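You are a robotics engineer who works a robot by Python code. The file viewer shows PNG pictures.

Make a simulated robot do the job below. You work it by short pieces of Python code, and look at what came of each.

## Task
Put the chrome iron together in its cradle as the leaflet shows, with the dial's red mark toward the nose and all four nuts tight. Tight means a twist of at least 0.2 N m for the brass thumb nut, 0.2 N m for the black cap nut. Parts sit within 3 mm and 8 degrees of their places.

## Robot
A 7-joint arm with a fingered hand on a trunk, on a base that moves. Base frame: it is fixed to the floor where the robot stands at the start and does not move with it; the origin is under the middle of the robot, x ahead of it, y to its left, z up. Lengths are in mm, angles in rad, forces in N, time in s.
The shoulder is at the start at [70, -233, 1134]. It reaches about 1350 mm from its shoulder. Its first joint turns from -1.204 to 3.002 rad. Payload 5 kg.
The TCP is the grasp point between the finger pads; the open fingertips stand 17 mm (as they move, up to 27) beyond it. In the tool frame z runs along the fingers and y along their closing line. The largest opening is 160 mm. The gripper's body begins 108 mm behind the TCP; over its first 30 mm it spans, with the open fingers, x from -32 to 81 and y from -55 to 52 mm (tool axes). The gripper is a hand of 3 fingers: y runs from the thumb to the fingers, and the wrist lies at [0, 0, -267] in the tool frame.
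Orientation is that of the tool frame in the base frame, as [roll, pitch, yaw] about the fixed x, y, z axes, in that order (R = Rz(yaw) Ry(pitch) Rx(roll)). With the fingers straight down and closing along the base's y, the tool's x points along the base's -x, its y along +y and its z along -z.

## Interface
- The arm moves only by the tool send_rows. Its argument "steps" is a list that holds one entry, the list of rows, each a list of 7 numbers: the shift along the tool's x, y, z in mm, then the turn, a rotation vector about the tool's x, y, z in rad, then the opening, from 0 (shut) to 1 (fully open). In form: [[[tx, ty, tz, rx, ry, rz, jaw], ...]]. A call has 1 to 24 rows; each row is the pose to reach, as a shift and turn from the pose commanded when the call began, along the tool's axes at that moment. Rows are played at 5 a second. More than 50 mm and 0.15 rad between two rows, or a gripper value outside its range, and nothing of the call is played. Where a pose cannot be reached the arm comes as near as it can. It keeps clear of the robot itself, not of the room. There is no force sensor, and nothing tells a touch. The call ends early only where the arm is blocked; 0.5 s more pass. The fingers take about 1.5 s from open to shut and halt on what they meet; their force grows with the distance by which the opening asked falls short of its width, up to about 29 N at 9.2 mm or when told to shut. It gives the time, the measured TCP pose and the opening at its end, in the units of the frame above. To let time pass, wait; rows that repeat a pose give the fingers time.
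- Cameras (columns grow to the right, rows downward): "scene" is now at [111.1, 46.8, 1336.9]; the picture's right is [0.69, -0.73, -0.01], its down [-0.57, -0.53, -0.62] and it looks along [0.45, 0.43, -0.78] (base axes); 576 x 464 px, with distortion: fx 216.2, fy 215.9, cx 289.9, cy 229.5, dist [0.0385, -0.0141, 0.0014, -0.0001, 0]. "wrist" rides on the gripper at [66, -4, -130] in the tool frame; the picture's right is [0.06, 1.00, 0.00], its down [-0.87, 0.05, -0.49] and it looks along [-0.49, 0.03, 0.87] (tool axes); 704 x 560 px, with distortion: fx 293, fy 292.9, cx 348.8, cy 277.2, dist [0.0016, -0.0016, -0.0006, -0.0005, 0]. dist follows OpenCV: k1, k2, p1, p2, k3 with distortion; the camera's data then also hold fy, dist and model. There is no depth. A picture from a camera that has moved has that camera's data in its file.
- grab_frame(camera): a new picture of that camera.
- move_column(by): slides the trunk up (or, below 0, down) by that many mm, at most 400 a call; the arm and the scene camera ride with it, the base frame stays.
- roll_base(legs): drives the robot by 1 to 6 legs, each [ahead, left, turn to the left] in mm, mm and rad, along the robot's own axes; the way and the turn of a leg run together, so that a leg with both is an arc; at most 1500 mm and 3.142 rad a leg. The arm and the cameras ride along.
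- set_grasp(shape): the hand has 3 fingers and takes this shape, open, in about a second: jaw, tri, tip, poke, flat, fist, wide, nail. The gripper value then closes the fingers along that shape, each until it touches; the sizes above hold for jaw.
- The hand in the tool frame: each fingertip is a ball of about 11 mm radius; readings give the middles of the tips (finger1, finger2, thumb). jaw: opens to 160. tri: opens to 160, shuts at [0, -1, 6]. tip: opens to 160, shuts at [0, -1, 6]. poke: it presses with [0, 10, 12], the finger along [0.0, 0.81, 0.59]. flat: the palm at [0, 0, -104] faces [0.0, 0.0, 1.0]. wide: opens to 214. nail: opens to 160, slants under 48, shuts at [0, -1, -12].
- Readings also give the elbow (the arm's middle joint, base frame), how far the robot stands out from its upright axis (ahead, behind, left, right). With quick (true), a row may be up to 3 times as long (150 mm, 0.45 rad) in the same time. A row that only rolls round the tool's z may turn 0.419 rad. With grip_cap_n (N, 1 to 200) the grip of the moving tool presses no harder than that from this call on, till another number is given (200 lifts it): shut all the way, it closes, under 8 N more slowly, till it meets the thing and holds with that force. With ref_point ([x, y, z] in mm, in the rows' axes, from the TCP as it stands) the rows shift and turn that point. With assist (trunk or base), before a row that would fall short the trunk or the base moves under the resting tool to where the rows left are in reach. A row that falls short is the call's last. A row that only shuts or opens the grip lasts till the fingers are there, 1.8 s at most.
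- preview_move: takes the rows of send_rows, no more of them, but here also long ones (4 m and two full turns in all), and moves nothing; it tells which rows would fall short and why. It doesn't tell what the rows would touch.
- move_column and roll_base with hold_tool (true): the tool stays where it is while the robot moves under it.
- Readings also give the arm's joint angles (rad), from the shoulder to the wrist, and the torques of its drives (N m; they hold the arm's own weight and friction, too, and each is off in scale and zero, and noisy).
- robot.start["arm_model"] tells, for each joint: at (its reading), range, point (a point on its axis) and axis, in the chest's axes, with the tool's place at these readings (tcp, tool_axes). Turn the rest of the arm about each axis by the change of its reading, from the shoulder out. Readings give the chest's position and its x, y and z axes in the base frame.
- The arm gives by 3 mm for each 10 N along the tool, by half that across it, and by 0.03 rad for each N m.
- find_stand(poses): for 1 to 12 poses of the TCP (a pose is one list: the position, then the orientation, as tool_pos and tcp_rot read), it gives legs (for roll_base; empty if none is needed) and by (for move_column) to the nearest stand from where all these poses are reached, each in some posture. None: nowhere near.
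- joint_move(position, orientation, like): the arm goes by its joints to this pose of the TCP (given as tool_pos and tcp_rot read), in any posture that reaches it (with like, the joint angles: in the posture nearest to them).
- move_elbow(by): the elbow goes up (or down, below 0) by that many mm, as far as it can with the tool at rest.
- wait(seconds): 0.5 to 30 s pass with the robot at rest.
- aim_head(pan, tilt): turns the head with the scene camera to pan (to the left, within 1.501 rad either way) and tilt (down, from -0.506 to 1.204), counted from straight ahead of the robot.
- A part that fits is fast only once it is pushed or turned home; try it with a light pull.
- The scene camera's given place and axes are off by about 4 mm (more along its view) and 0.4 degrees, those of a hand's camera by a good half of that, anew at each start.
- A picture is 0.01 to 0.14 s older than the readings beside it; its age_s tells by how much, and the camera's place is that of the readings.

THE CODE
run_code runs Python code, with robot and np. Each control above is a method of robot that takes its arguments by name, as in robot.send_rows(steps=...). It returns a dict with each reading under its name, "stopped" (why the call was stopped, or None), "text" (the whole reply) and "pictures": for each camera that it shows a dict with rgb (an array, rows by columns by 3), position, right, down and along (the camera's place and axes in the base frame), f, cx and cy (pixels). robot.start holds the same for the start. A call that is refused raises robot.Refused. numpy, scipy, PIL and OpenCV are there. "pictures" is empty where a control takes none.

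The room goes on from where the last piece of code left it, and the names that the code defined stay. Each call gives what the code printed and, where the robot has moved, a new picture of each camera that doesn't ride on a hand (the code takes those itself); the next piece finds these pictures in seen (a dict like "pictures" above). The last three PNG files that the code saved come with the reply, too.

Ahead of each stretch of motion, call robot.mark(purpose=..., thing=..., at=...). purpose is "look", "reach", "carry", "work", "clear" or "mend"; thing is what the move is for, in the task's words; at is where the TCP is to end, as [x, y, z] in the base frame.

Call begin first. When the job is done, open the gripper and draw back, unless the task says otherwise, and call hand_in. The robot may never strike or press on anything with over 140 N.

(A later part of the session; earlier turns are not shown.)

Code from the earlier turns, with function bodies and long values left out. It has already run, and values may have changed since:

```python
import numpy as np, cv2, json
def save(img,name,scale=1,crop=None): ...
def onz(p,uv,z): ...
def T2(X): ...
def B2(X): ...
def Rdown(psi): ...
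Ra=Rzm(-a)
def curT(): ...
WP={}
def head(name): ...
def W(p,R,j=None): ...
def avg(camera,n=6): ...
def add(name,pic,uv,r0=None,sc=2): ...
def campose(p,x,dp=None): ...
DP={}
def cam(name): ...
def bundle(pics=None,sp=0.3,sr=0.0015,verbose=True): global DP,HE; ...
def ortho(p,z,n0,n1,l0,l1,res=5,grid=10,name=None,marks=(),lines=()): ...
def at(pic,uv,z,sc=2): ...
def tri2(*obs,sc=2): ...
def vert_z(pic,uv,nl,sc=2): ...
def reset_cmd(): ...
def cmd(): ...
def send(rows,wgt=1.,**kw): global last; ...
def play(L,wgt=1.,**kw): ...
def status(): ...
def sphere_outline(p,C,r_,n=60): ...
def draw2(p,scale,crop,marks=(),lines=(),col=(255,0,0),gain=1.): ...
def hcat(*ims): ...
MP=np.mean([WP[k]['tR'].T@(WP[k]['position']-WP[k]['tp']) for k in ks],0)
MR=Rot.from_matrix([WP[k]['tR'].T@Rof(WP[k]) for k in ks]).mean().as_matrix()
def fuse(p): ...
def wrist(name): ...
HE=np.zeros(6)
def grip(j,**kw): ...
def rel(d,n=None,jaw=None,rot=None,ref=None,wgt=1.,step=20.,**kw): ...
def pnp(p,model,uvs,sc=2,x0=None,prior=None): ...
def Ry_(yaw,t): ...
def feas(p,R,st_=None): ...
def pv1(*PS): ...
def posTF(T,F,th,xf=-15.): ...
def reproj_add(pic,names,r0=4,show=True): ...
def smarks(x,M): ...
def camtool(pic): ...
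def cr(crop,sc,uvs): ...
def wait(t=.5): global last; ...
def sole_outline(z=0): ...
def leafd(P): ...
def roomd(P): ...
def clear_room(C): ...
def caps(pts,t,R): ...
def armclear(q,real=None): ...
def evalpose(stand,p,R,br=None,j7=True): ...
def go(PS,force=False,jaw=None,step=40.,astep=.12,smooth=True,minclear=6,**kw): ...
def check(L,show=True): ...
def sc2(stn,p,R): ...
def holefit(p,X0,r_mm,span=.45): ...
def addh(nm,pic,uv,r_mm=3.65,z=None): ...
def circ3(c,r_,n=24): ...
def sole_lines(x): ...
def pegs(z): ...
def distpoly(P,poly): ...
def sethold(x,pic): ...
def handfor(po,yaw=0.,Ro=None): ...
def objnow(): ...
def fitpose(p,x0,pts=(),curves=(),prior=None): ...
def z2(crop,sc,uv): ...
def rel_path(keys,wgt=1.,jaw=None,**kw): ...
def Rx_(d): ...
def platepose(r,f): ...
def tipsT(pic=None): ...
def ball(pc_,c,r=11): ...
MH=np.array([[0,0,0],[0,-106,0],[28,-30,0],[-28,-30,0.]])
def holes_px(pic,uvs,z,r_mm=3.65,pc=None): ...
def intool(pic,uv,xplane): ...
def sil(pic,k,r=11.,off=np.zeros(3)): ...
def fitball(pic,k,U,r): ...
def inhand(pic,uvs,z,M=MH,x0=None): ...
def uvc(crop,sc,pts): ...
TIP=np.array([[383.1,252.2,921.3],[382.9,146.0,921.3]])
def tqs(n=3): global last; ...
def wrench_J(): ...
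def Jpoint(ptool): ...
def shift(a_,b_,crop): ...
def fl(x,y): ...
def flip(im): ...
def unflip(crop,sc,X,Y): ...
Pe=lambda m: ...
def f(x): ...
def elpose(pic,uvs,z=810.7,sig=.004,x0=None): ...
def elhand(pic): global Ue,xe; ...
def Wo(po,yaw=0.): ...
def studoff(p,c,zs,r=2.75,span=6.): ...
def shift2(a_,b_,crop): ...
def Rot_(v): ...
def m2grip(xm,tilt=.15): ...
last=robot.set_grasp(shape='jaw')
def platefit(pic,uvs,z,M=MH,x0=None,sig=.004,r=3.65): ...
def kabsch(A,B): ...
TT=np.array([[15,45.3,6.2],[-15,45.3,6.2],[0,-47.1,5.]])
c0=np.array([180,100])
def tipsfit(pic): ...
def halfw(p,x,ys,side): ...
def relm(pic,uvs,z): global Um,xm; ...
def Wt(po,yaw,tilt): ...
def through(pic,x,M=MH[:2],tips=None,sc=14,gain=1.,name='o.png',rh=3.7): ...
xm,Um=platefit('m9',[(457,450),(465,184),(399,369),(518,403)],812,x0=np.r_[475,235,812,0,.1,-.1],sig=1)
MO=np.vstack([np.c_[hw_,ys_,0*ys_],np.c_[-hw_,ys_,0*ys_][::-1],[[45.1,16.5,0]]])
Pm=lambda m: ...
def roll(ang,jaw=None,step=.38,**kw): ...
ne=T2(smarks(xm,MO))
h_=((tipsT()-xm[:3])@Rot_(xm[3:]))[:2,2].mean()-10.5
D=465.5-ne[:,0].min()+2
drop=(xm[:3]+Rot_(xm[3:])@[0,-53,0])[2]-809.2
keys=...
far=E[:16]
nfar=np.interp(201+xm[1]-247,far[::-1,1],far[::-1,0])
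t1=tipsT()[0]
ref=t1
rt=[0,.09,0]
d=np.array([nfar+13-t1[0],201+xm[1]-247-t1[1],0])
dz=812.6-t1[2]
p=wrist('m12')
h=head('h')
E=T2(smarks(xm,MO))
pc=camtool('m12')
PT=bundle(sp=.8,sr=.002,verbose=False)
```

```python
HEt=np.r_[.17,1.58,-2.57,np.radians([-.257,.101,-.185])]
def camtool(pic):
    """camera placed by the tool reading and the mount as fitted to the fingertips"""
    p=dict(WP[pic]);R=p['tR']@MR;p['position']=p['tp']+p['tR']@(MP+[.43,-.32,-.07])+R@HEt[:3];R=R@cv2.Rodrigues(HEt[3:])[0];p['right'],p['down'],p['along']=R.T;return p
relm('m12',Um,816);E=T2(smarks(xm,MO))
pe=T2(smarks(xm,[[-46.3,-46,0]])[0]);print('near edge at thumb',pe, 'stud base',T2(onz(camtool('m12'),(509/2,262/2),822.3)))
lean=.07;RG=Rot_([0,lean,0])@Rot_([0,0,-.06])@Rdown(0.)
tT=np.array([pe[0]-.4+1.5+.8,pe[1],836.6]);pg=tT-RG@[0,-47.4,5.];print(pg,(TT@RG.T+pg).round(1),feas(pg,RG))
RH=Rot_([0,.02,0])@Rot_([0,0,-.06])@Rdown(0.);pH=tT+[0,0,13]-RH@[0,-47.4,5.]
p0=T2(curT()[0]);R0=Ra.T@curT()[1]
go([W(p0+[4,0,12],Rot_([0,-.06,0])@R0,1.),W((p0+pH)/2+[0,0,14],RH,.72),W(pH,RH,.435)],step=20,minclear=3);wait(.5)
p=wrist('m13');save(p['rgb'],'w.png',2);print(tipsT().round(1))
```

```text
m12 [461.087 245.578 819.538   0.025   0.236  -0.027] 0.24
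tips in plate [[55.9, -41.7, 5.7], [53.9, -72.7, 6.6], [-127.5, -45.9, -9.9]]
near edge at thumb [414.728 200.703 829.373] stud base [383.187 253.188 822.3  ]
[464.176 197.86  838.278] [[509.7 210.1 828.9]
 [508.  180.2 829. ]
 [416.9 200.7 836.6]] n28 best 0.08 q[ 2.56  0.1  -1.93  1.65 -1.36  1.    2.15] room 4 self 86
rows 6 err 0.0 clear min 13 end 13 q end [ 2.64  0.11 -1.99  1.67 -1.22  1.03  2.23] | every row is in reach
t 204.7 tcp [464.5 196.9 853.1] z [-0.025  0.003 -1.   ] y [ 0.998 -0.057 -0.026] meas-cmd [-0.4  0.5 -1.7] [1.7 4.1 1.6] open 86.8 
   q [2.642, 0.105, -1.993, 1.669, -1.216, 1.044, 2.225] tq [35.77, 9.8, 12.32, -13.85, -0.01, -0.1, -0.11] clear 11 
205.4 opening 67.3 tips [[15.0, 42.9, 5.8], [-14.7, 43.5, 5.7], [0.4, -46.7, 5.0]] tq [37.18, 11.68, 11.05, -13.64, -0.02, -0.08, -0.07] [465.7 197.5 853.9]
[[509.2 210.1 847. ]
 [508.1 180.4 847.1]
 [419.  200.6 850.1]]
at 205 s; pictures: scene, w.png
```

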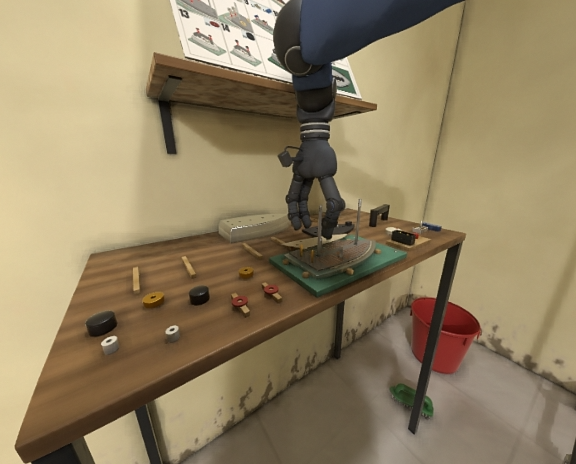

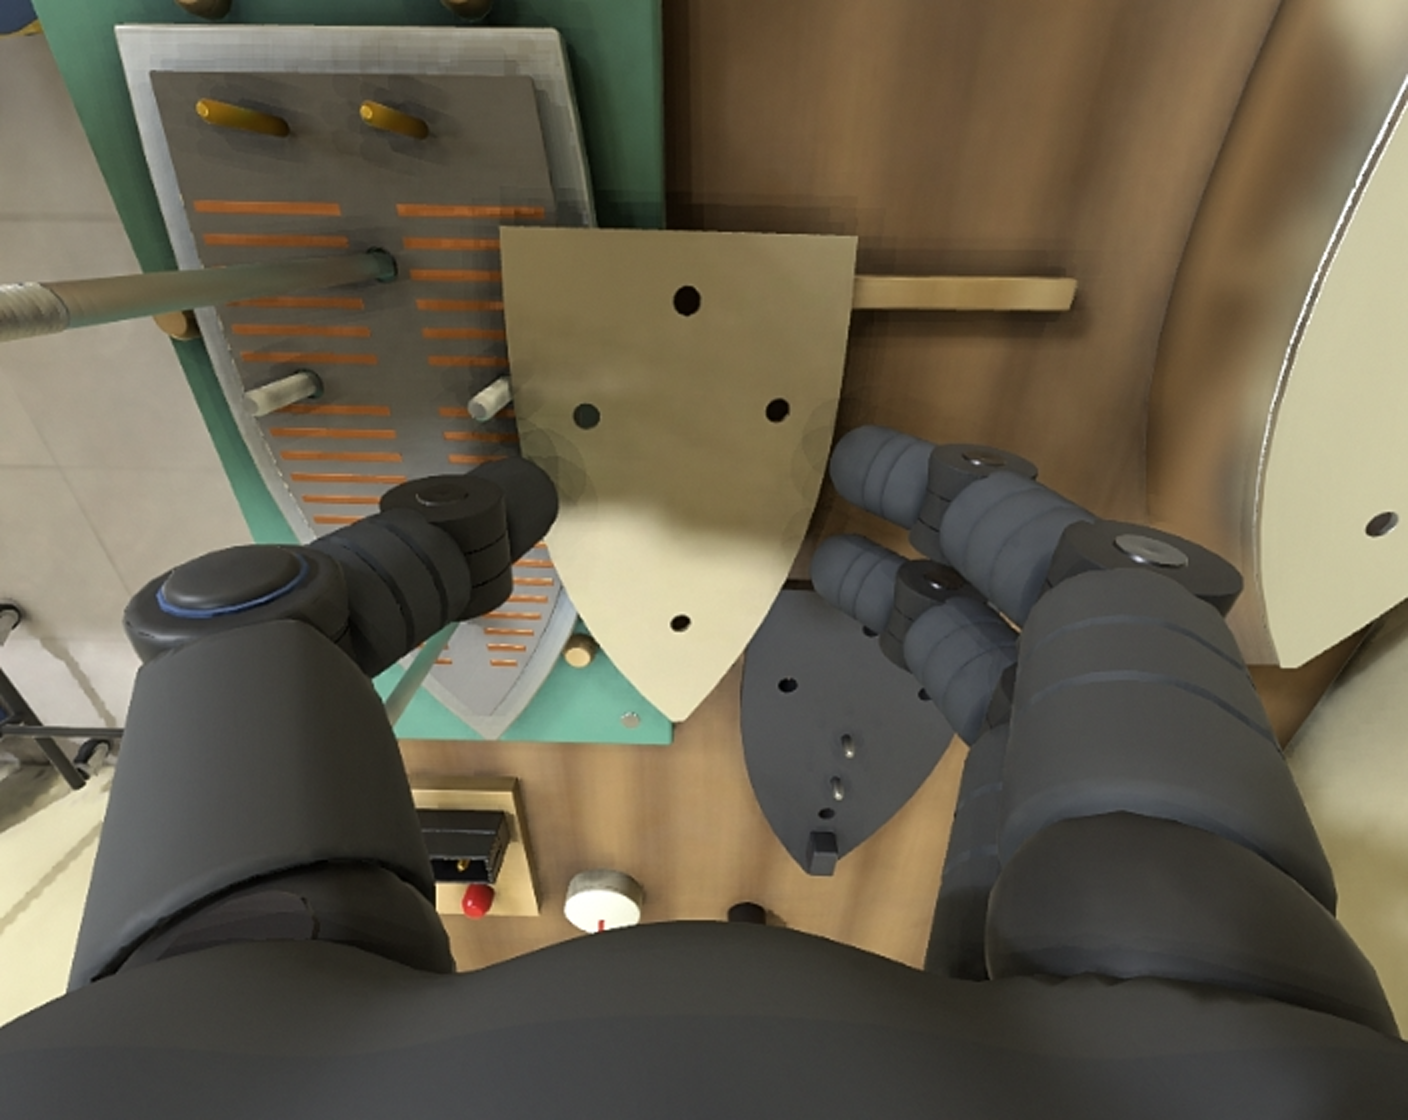

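```python
relm('m13',[(686,300),(681,623),(777,410),(586,416)],816)
pe=T2(smarks(xm,[[-46.3,-46,0]])[0]);sb=T2(onz(camtool('m13'),(381/2,266/2),822.3));print(pe,sb)
lean=.06;RG=Rot_([0,lean,0])@Rot_([0,0,-.06])@Rdown(0.)
tT=np.array([pe[0]-.4+1.2+.7,pe[1],835.4]);pg=tT-RG@[0,-48.3,5.];print(pg)
RH=Rot_([0,.035,0])@Rot_([0,0,-.06])@Rdown(0.)
go([W(tT+[0,0,7]-RH@[0,-48.3,5.],RH,.458),W(pg+[0,0,3],RG,.458),W(pg,RG,.458)],step=4,minclear=3,smooth=False)
p=wrist('m14');save(draw2(p,4,(180,100,520,380),gain=1.3),'w.png');print(tipsT().round(1))
h=head('h');save(draw2(h,12,(245,205,365,275),gain=1.3),'h.png')
```

```text
m13 [462.093 244.979 819.638   0.026   0.226  -0.02 ] 0.23
tips in plate [[40.3, -33.2, 38.2], [39.8, -62.9, 38.8], [-48.1, -44.7, 21.3]]
[415.92  199.802 828.955] [384.57  252.254 822.3  ]
[465.846 196.905 837.5  ]
rows 6 err 0.0 clear min 4 end 5 q end [ 2.63  0.08 -2.01  1.67 -1.22  1.05  2.22] | every row is in reach
t 207.1 tcp [466.1 195.4 838.4] z [-0.058  0.001 -0.998] y [ 0.997 -0.059 -0.058] meas-cmd [ 1.  -0.4  0. ] [3.1 1.7 2.8] open 72.6 
   q [2.628, 0.086, -2.004, 1.669, -1.229, 1.047, 2.215] tq [35.76, 10.66, 10.93, -12.78, -0.06, 0.06, -0.02] clear 5 
[[513.3 207.7 829.9]
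 [510.  177.8 829.1]
 [418.  197.5 837.6]]
at 207 s; pictures: scene, w.png, h.png
```

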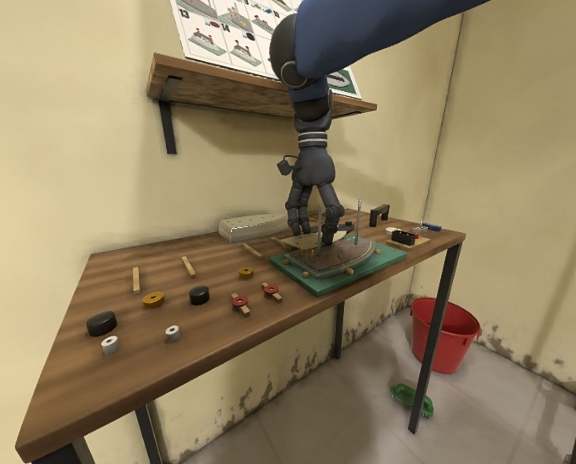

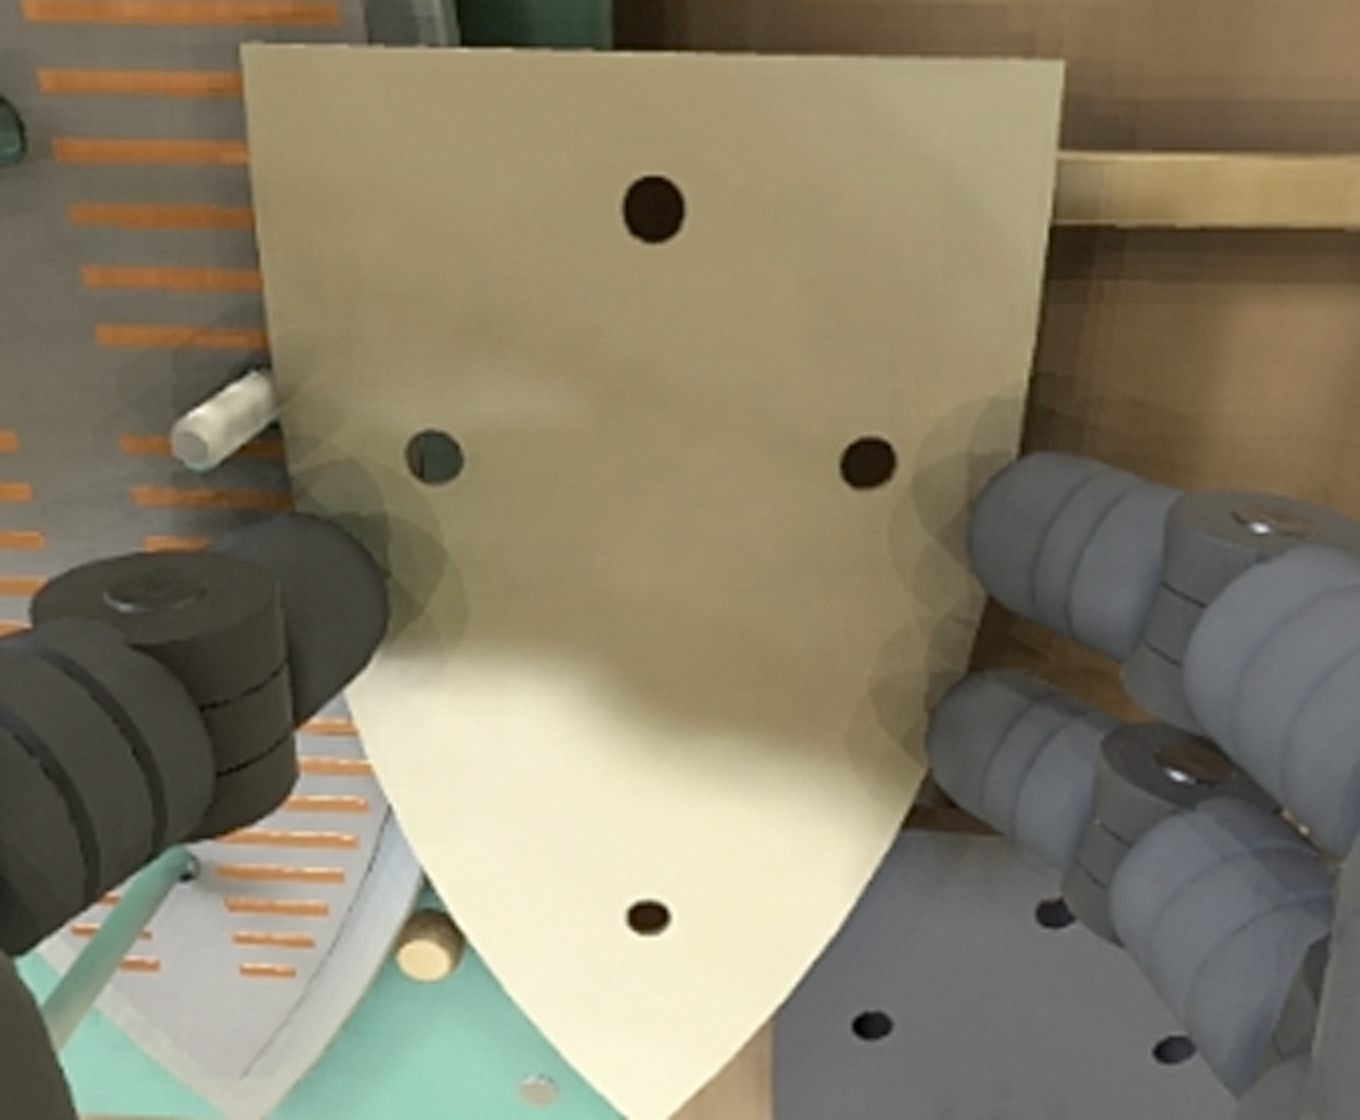

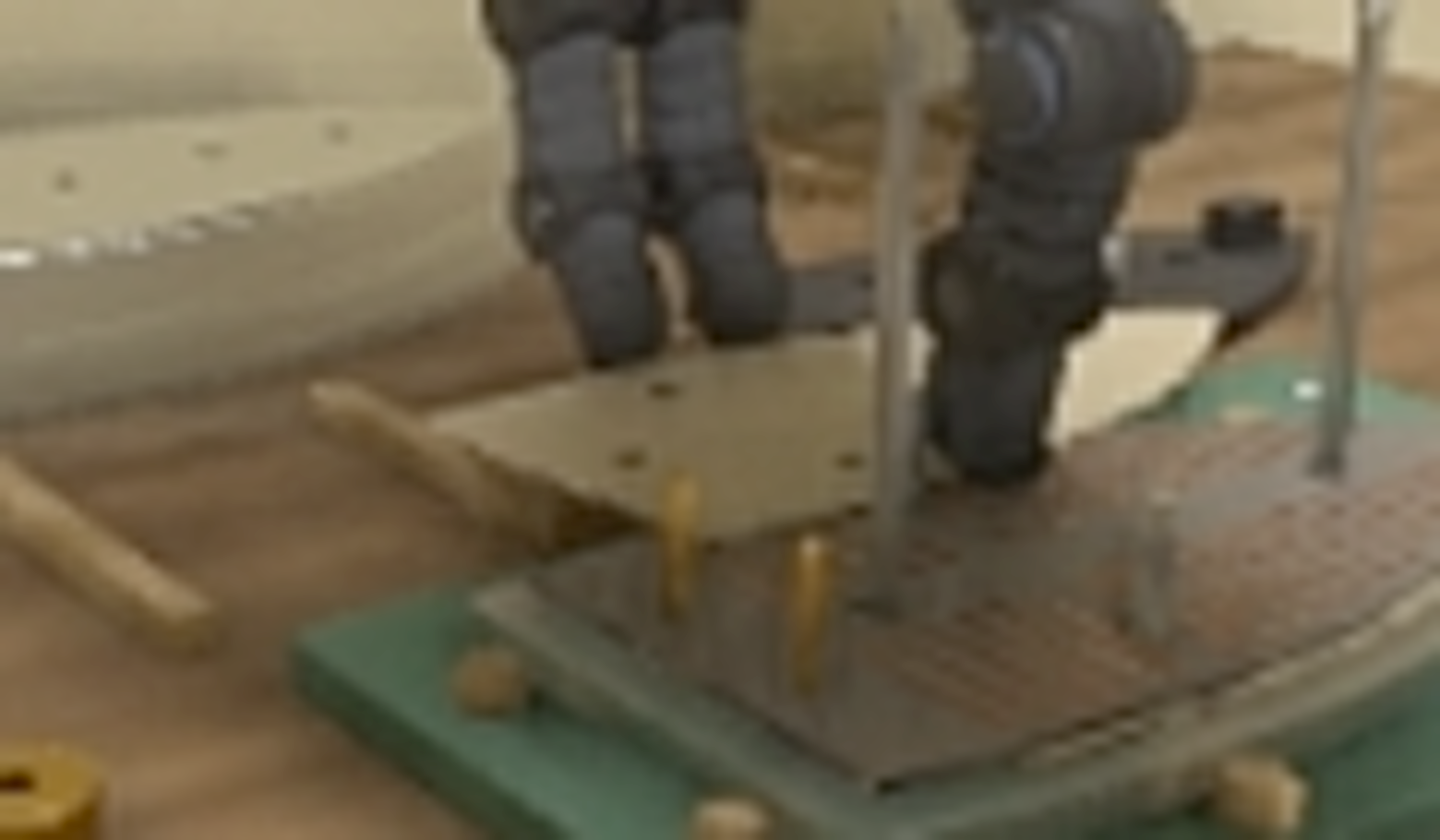

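```python
relm('m14',uvc(c0,4,[(654,209),(649,917),(868,462),(434,459)]),822)
print(tipsfit('m14').round(1),last['fingertips'])
```

```text
m14 [462.85  244.047 823.333   0.006   0.07   -0.011] 0.07
tips in plate [[50.3, -35.7, 10.3], [47.4, -65.7, 9.5], [-45.3, -46.9, 11.4]]
[[ 15.1  46.9   5.8]
 [-15.   45.4   6.7]
 [ -0.7 -48.    3.6]] [[15.1, 46.9, 5.8], [-15.0, 45.4, 6.7], [-0.7, -48.0, 3.6]]
at 207 s; pictures: none, as the robot has not moved
```

```python
rel_path([([0,0,-.3],),([0,0,-.5],)],jaw=0.,grip_cap_n=5);print(last['fingertips']);wait(1.5)
p=wrist('m15');save(draw2(p,4,(180,100,520,380),gain=1.3),'w.png');relm('m15',Um,823)
```

```text
t 208.0 tcp [465.7 195.6 838.6] z [-0.064 -0.002 -0.998] y [ 0.996 -0.058 -0.064] meas-cmd [ 0.6 -0.2  0.7] [-0.5  7.7  3.7] open 64.5 
   q [2.63, 0.08, -2.007, 1.665, -1.23, 1.051, 2.21] tq [34.48, 9.76, 10.18, -11.51, 0.15, -0.39, -0.1] clear 4 
[[14.7, 43.5, 6.2], [-15.3, 42.7, 7.7], [-0.1, -44.8, 6.1]]
209.5 opening 64.5 tips [[14.9, 43.3, 6.4], [-15.2, 42.0, 6.1], [-0.5, -44.7, 3.6]] tq [34.77, 11.27, 9.79, -11.52, -0.06, -0.15, -0.07] [466.2 195.6 838.3]
m15 [462.9   243.943 822.676   0.004   0.091  -0.01 ] 0.09
tips in plate [[46.5, -35.5, 10.9], [43.7, -65.5, 11.3], [-42.2, -46.6, 11.1]]
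at 209 s; pictures: scene, w.png
```

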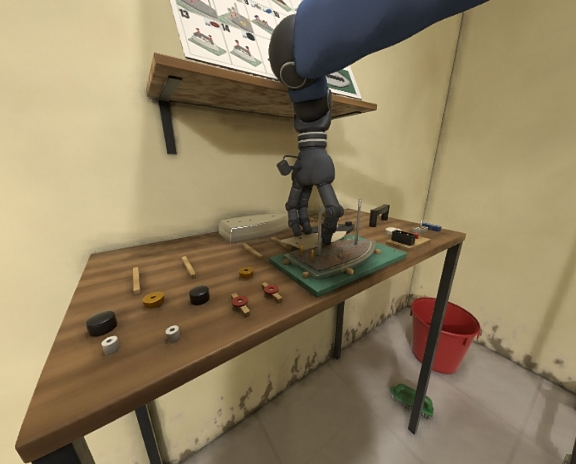

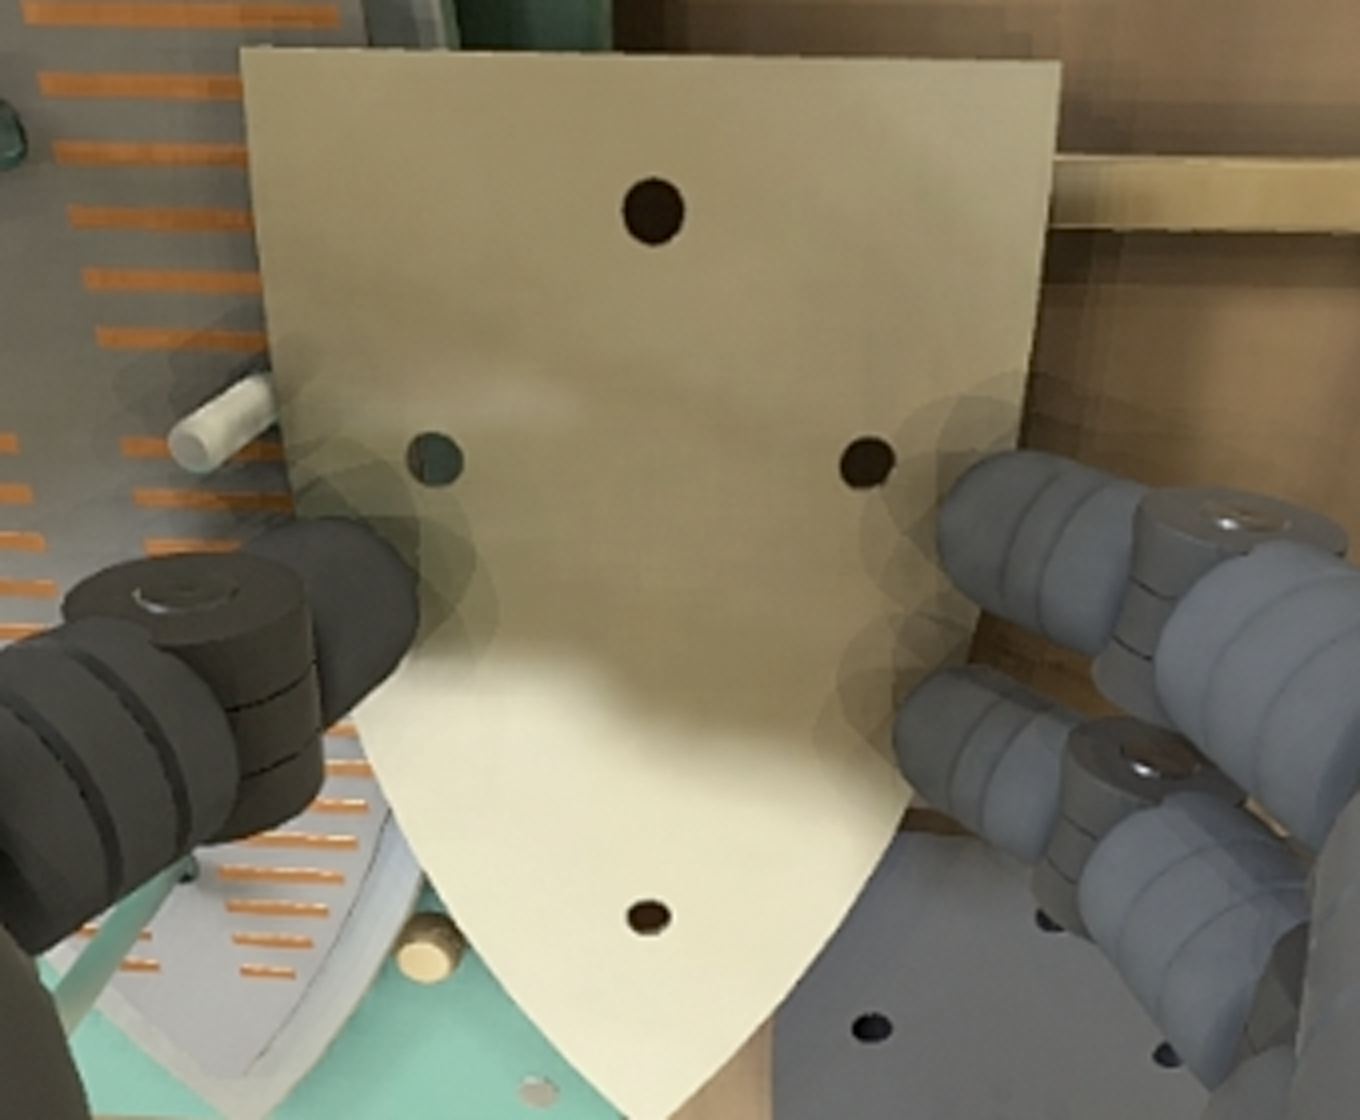

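```python
import inspect
status()
```

```text
t 209.5 tcp [466.2 195.6 838.3] z [-0.062  0.001 -0.998] y [ 0.996 -0.059 -0.062] meas-cmd [ 1.1 -0.2  0.4] [2.4 5.5 2.7] open 64.5 
   q [2.628, 0.082, -2.007, 1.665, -1.23, 1.051, 2.211] tq [34.77, 11.27, 9.79, -11.52, -0.06, -0.15, -0.07] clear 4
at 209 s; pictures: none, as the robot has not moved
```

```python
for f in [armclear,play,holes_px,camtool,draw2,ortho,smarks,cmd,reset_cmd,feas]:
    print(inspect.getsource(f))
sethold(xm,'m15');print(objnow().round(3))
p=camtool('m15');save(draw2(p,2,marks=smarks(xm,MH),lines=[smarks(xm,MO)]) ,'a.png')
```

```text
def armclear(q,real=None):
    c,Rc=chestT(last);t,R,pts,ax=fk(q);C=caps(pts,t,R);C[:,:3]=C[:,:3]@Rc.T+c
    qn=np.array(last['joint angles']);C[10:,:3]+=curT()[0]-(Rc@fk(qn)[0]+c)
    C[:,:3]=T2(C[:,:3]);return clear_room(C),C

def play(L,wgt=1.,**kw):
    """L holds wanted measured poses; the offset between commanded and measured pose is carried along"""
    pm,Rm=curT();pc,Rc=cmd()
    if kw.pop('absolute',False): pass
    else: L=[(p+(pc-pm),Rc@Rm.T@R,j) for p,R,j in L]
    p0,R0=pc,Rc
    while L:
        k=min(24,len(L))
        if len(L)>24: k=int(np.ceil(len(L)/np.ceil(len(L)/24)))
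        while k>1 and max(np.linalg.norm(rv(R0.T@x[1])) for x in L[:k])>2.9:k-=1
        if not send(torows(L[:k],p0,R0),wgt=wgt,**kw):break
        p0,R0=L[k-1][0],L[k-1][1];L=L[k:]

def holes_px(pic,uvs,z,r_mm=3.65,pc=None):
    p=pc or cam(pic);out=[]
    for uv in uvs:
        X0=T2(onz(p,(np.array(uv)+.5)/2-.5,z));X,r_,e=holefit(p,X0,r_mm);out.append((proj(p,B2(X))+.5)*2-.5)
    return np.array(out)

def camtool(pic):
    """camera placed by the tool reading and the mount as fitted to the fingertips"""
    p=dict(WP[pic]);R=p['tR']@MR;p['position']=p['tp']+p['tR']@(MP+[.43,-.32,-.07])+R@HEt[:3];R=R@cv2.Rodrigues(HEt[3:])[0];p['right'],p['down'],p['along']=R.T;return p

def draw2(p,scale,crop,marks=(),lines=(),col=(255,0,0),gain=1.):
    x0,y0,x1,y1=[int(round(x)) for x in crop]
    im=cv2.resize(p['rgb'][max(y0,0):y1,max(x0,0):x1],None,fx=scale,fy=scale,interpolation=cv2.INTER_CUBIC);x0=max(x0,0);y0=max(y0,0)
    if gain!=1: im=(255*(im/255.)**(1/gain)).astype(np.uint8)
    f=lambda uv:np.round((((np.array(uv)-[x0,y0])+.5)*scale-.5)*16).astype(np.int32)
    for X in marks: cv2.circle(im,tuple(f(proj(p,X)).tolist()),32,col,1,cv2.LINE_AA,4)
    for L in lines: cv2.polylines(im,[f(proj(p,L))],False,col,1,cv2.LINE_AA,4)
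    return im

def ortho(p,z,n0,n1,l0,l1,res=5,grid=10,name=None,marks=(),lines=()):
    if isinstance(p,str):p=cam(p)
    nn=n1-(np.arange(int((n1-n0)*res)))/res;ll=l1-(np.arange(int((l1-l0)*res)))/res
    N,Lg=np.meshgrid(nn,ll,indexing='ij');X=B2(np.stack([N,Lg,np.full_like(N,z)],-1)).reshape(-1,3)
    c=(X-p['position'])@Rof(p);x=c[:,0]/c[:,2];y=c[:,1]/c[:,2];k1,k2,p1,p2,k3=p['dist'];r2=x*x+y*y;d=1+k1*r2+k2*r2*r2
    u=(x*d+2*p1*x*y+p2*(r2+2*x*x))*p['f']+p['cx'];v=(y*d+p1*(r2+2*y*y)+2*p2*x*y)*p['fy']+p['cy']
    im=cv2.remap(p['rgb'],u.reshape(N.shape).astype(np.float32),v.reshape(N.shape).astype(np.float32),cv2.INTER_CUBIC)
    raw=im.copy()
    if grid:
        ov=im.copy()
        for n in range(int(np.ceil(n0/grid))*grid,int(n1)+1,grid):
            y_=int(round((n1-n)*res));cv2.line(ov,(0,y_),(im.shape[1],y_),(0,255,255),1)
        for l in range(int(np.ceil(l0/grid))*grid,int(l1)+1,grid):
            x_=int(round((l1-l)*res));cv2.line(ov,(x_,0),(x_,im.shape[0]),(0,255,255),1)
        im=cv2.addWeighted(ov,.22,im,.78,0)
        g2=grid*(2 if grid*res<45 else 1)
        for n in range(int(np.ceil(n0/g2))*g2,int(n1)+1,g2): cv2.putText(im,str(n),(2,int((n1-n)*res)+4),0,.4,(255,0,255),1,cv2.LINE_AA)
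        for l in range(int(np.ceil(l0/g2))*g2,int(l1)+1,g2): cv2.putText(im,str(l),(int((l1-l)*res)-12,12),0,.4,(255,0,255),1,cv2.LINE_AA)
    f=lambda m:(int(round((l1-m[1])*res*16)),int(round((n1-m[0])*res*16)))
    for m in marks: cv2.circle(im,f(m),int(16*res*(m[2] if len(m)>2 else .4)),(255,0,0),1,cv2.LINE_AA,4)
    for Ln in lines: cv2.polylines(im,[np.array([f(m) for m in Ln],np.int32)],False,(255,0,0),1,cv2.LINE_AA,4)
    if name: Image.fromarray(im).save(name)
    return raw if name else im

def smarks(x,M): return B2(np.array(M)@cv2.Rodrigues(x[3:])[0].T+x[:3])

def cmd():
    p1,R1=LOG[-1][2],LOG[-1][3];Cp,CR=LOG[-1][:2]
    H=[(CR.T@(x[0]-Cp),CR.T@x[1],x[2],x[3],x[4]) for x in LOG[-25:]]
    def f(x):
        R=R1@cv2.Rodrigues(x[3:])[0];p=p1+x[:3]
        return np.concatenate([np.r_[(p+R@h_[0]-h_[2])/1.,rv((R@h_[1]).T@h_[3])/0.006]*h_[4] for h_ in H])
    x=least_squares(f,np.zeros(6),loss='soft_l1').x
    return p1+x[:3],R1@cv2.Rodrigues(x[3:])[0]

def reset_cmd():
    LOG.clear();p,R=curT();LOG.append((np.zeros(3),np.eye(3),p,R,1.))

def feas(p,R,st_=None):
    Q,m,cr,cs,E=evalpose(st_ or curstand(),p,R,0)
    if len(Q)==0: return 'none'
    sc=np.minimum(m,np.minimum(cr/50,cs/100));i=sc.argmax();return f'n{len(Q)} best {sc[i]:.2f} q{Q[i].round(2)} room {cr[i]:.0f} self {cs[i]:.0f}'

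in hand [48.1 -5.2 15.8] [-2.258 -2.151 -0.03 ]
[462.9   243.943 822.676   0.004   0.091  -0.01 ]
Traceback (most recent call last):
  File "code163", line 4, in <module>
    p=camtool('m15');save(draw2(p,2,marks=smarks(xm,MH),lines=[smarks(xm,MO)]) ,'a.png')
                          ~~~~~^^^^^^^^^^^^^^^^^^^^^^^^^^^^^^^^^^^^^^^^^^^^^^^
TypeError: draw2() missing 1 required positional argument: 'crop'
at 209 s; pictures: none, as the robot has not moved
```

```python
robot.mark(purpose='carry',thing='second mica sheet',at=B2([386,205,945]).tolist())
ref=[416,200,827]
rel_path([([.5,0,1.5],[0,-.015,0],ref),([1,0,4],[0,-.04,0],ref),([1.5,0,8],[0,-.065,0],ref),([2,0,14],[0,-.085,0],ref),([2,0,20],[0,-.091,0],ref),([2,0,24],[0,-.091,0],ref)],jaw=0.,grip_cap_n=5)
wrist('m16');xm=objnow();print(xm.round(3));relm('m16',Um,xm[2])
p=camtool('m16');save(draw2(p,2,[0,0,704,560],marks=smarks(xm,MH),lines=[smarks(xm,MO)]) ,'a.png')
```

```text
t 211.1 tcp [466.  196.  864.9] z [ 0.033 -0.007 -0.999] y [ 0.998 -0.059  0.034] meas-cmd [ 0.1  0.2 -1.5] [-5.2  1.2  3.1] open 64.5 
   q [2.642, 0.143, -1.96, 1.691, -1.194, 0.997, 2.265] tq [35.69, 10.25, 9.83, -13.54, 0.02, -0.07, -0.08] clear 25 
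[464.128 244.244 848.665  -0.003  -0.004  -0.01 ]
m16 [464.246 244.278 848.402  -0.004  -0.01   -0.011] 0.1
tips in plate [[46.5, -35.6, 10.9], [43.7, -65.6, 11.2], [-42.2, -46.7, 11.6]]
at 211 s; pictures: scene, a.png
```

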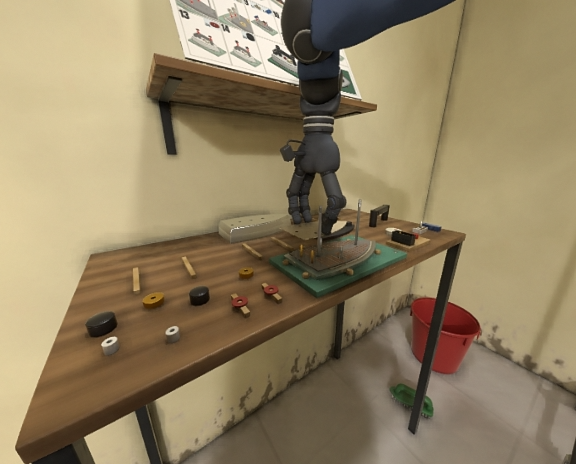

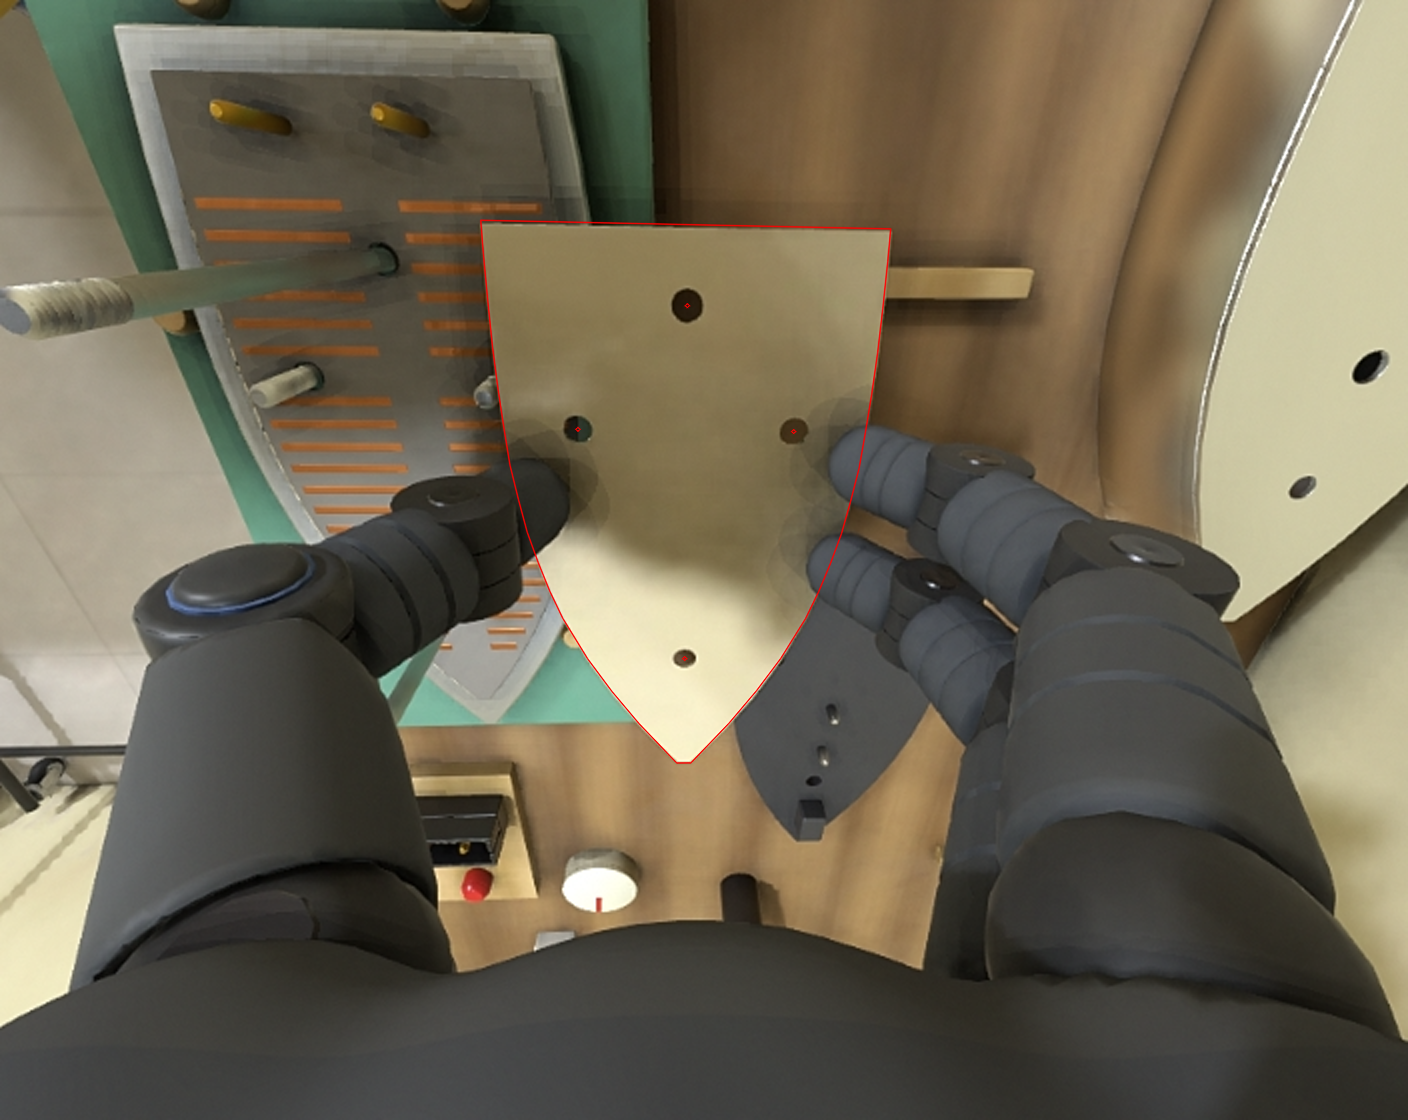

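```python
sethold(xm,'m16')
ok=go([Wo([462,245,890],0.008),Wo([450,246.5,928],0.006),Wo([420,249.5,934],0.003),Wo([383.1,252.3,928],0.001)],step=11,jaw=0.,grip_cap_n=5)
wrist('m17');xm=objnow();print(xm.round(3));relm('m17',Um,xm[2]);through('m17',xm,tips=TIP)
p=camtool('m17');save(draw2(p,2,[0,0,704,560],marks=smarks(xm,MH),lines=[smarks(xm,MO)]) ,'a.png')
```

```text
in hand [48.2 -5.1 16.1] [-2.261 -2.155 -0.024]
rows 15 err 0.0 clear min 24 end 90 q end [ 2.8   0.21 -2.    1.72 -1.28  1.15  2.13] | every row is in reach
t 214.5 tcp [385.6 202.7 944.6] z [ 0.03   0.003 -1.   ] y [ 0.998 -0.048  0.03 ] meas-cmd [ 0.1 -1.  -1.1] [-0.5 -5.   2.3] open 64.4 
   q [2.8, 0.215, -1.997, 1.719, -1.274, 1.145, 2.138] tq [29.6, 6.24, 9.57, -13.62, -0.13, 0.01, -0.17] clear 90 
[383.266 251.145 928.553   0.005  -0.006   0.   ]
m17 [383.204 251.242 928.897   0.007  -0.003   0.   ] 0.21
tips in plate [[46.5, -35.6, 10.7], [43.8, -65.6, 11.1], [-42.2, -46.8, 11.2]]
crop [323 134 363 170]
crop [322 311 362 347]
at 215 s; pictures: scene, o.png, a.png
```

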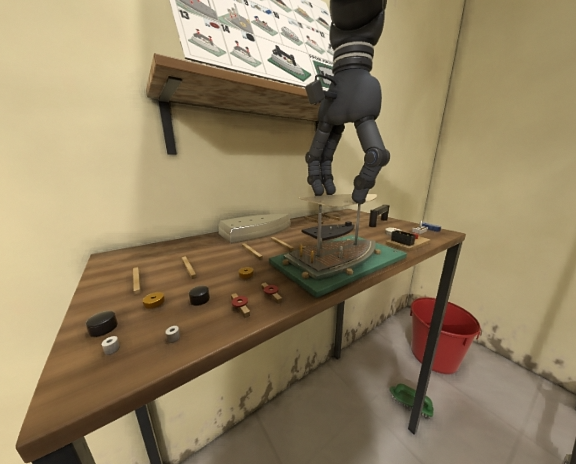

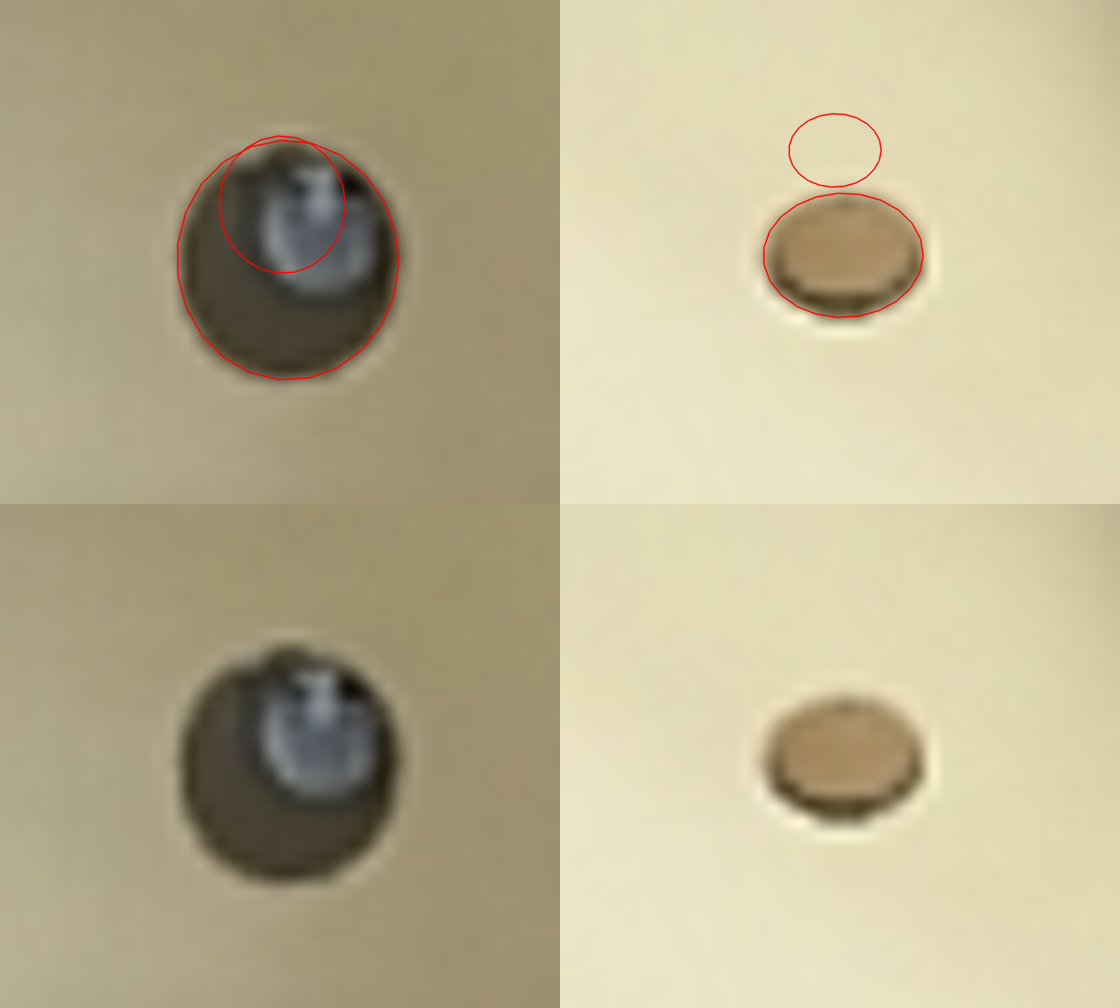

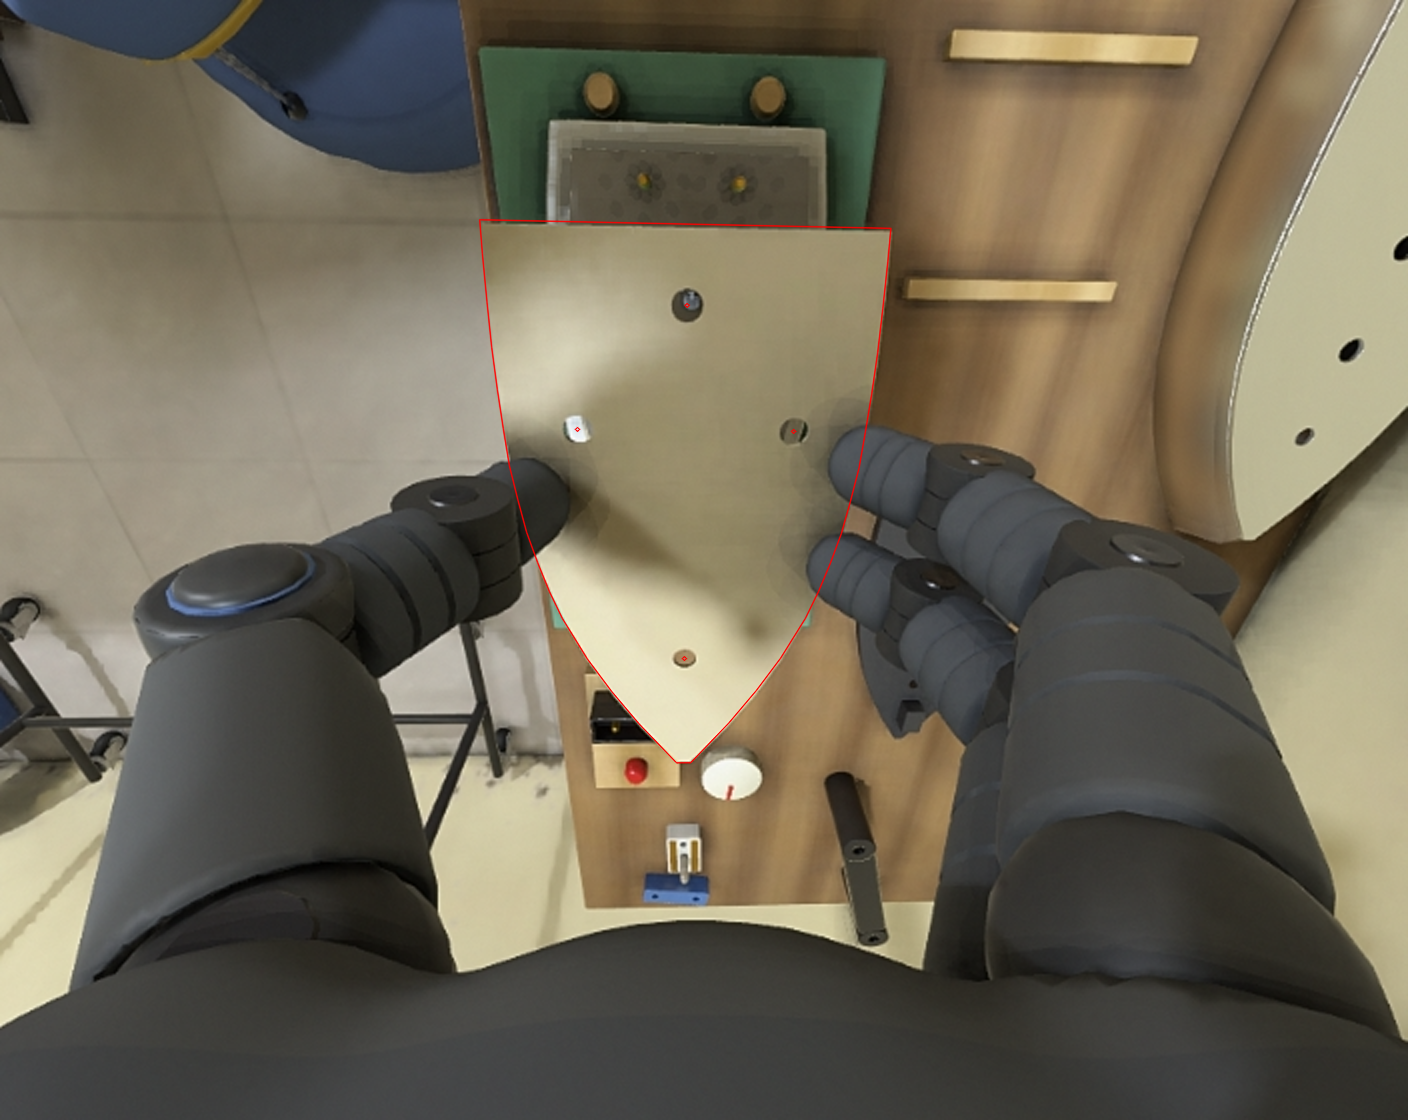

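```python
rel([1.1,0.2,-5.3],n=2,jaw=0.,rot=[-.006,0.002,0],ref=xm[:3],grip_cap_n=5)
wrist('m18');xm=objnow();print(xm.round(3));relm('m18',Um,xm[2]);through('m18',xm,tips=TIP)
```

```text
t 215.3 tcp [385.4 202.4 940.9] z [ 0.024 -0.002 -1.   ] y [ 0.999 -0.049  0.024] meas-cmd [-1.2 -1.5  0.3] [ 0.7 -0.7  1.1] open 64.4 
   q [2.794, 0.211, -1.995, 1.724, -1.274, 1.138, 2.143] tq [30.27, 7.85, 9.55, -14.4, 0.19, -0.1, -0.16] clear 91 
[383.071 250.698 924.64    0.     -0.     -0.001]
m18 [382.736 250.727 925.81    0.012   0.      0.002] 0.82
tips in plate [[46.7, -35.6, 10.1], [43.9, -65.6, 10.8], [-42.0, -46.5, 11.0]]
crop [322 135 362 171]
crop [322 311 362 347]
at 215 s; pictures: scene, o.png
```

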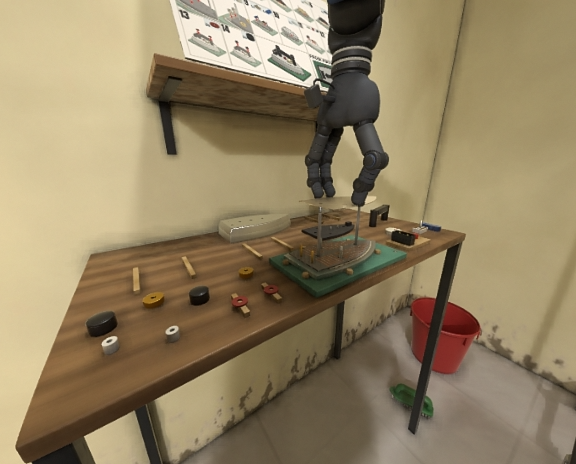

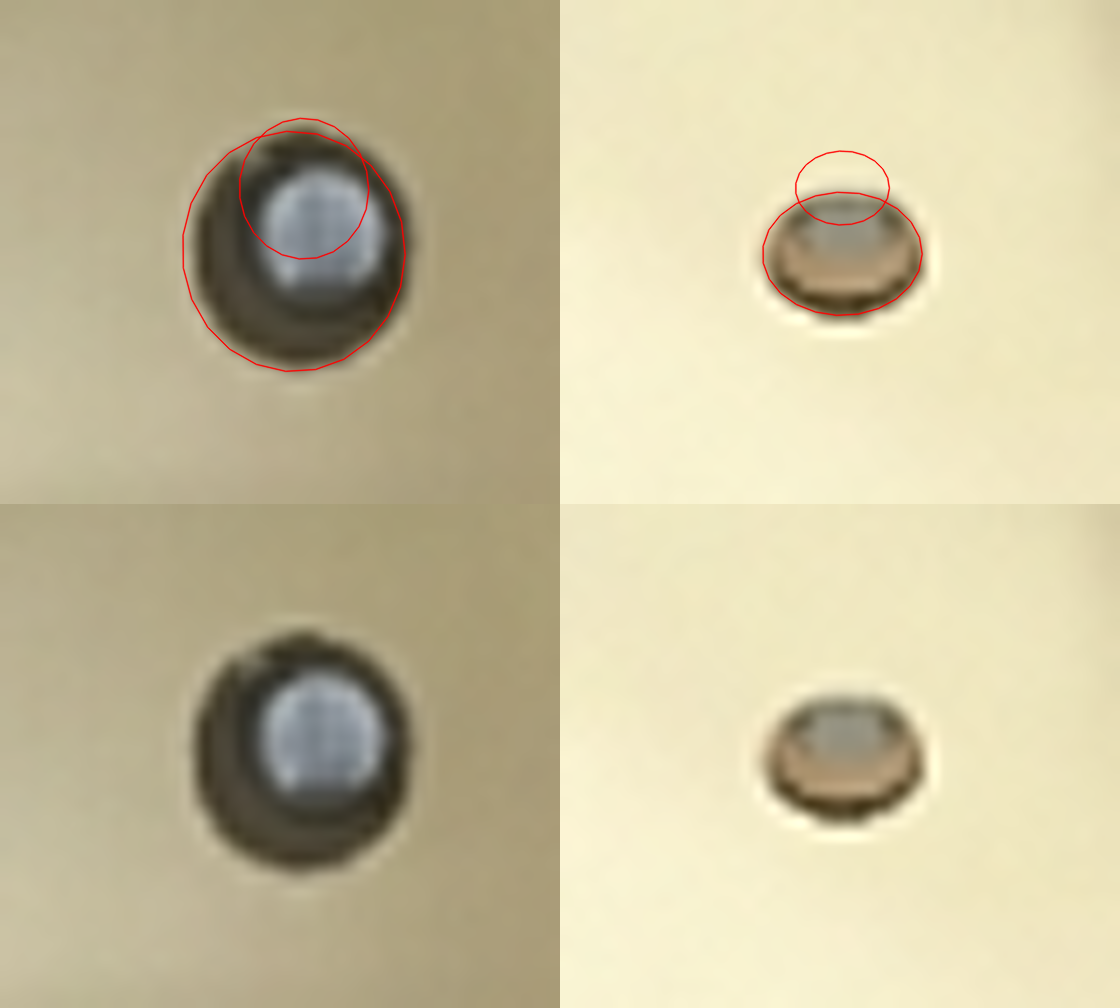

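```python
ref=xm[:3].copy()
rel_path([([.5,.3,-1.5],[0,0,-.004],ref),([.5,.3,-4],[0,0,-.004],ref),([.5,.3,-8],[0,0,-.004],ref),([.5,.3,-13],[0,0,-.004],ref)],jaw=0.,grip_cap_n=5)
wrist('m19');xm=objnow();print(xm.round(3));through('m19',xm,tips=TIP)
p=camtool('m19');save(draw2(p,2,[0,0,704,560],marks=smarks(xm,MH),lines=[smarks(xm,MO)]) ,'a.png');print(last['fingertips'])
```

```text
t 216.6 tcp [386.7 203.2 927.1] z [ 0.024 -0.002 -1.   ] y [ 0.998 -0.051  0.024] meas-cmd [-0.2 -0.9 -0.5] [ 0.7 -0.6  2.8] open 64.4 
   q [2.773, 0.222, -1.974, 1.747, -1.265, 1.112, 2.175] tq [30.58, 7.23, 9.62, -13.92, 0.06, -0.12, -0.09] clear 95 
[384.472 251.596 910.84    0.     -0.     -0.003]
crop [323 134 363 170]
crop [322 311 362 347]
[[14.9, 43.3, 6.4], [-15.2, 42.0, 6.1], [-0.5, -44.7, 3.6]]
at 217 s; pictures: scene, o.png, a.png
```

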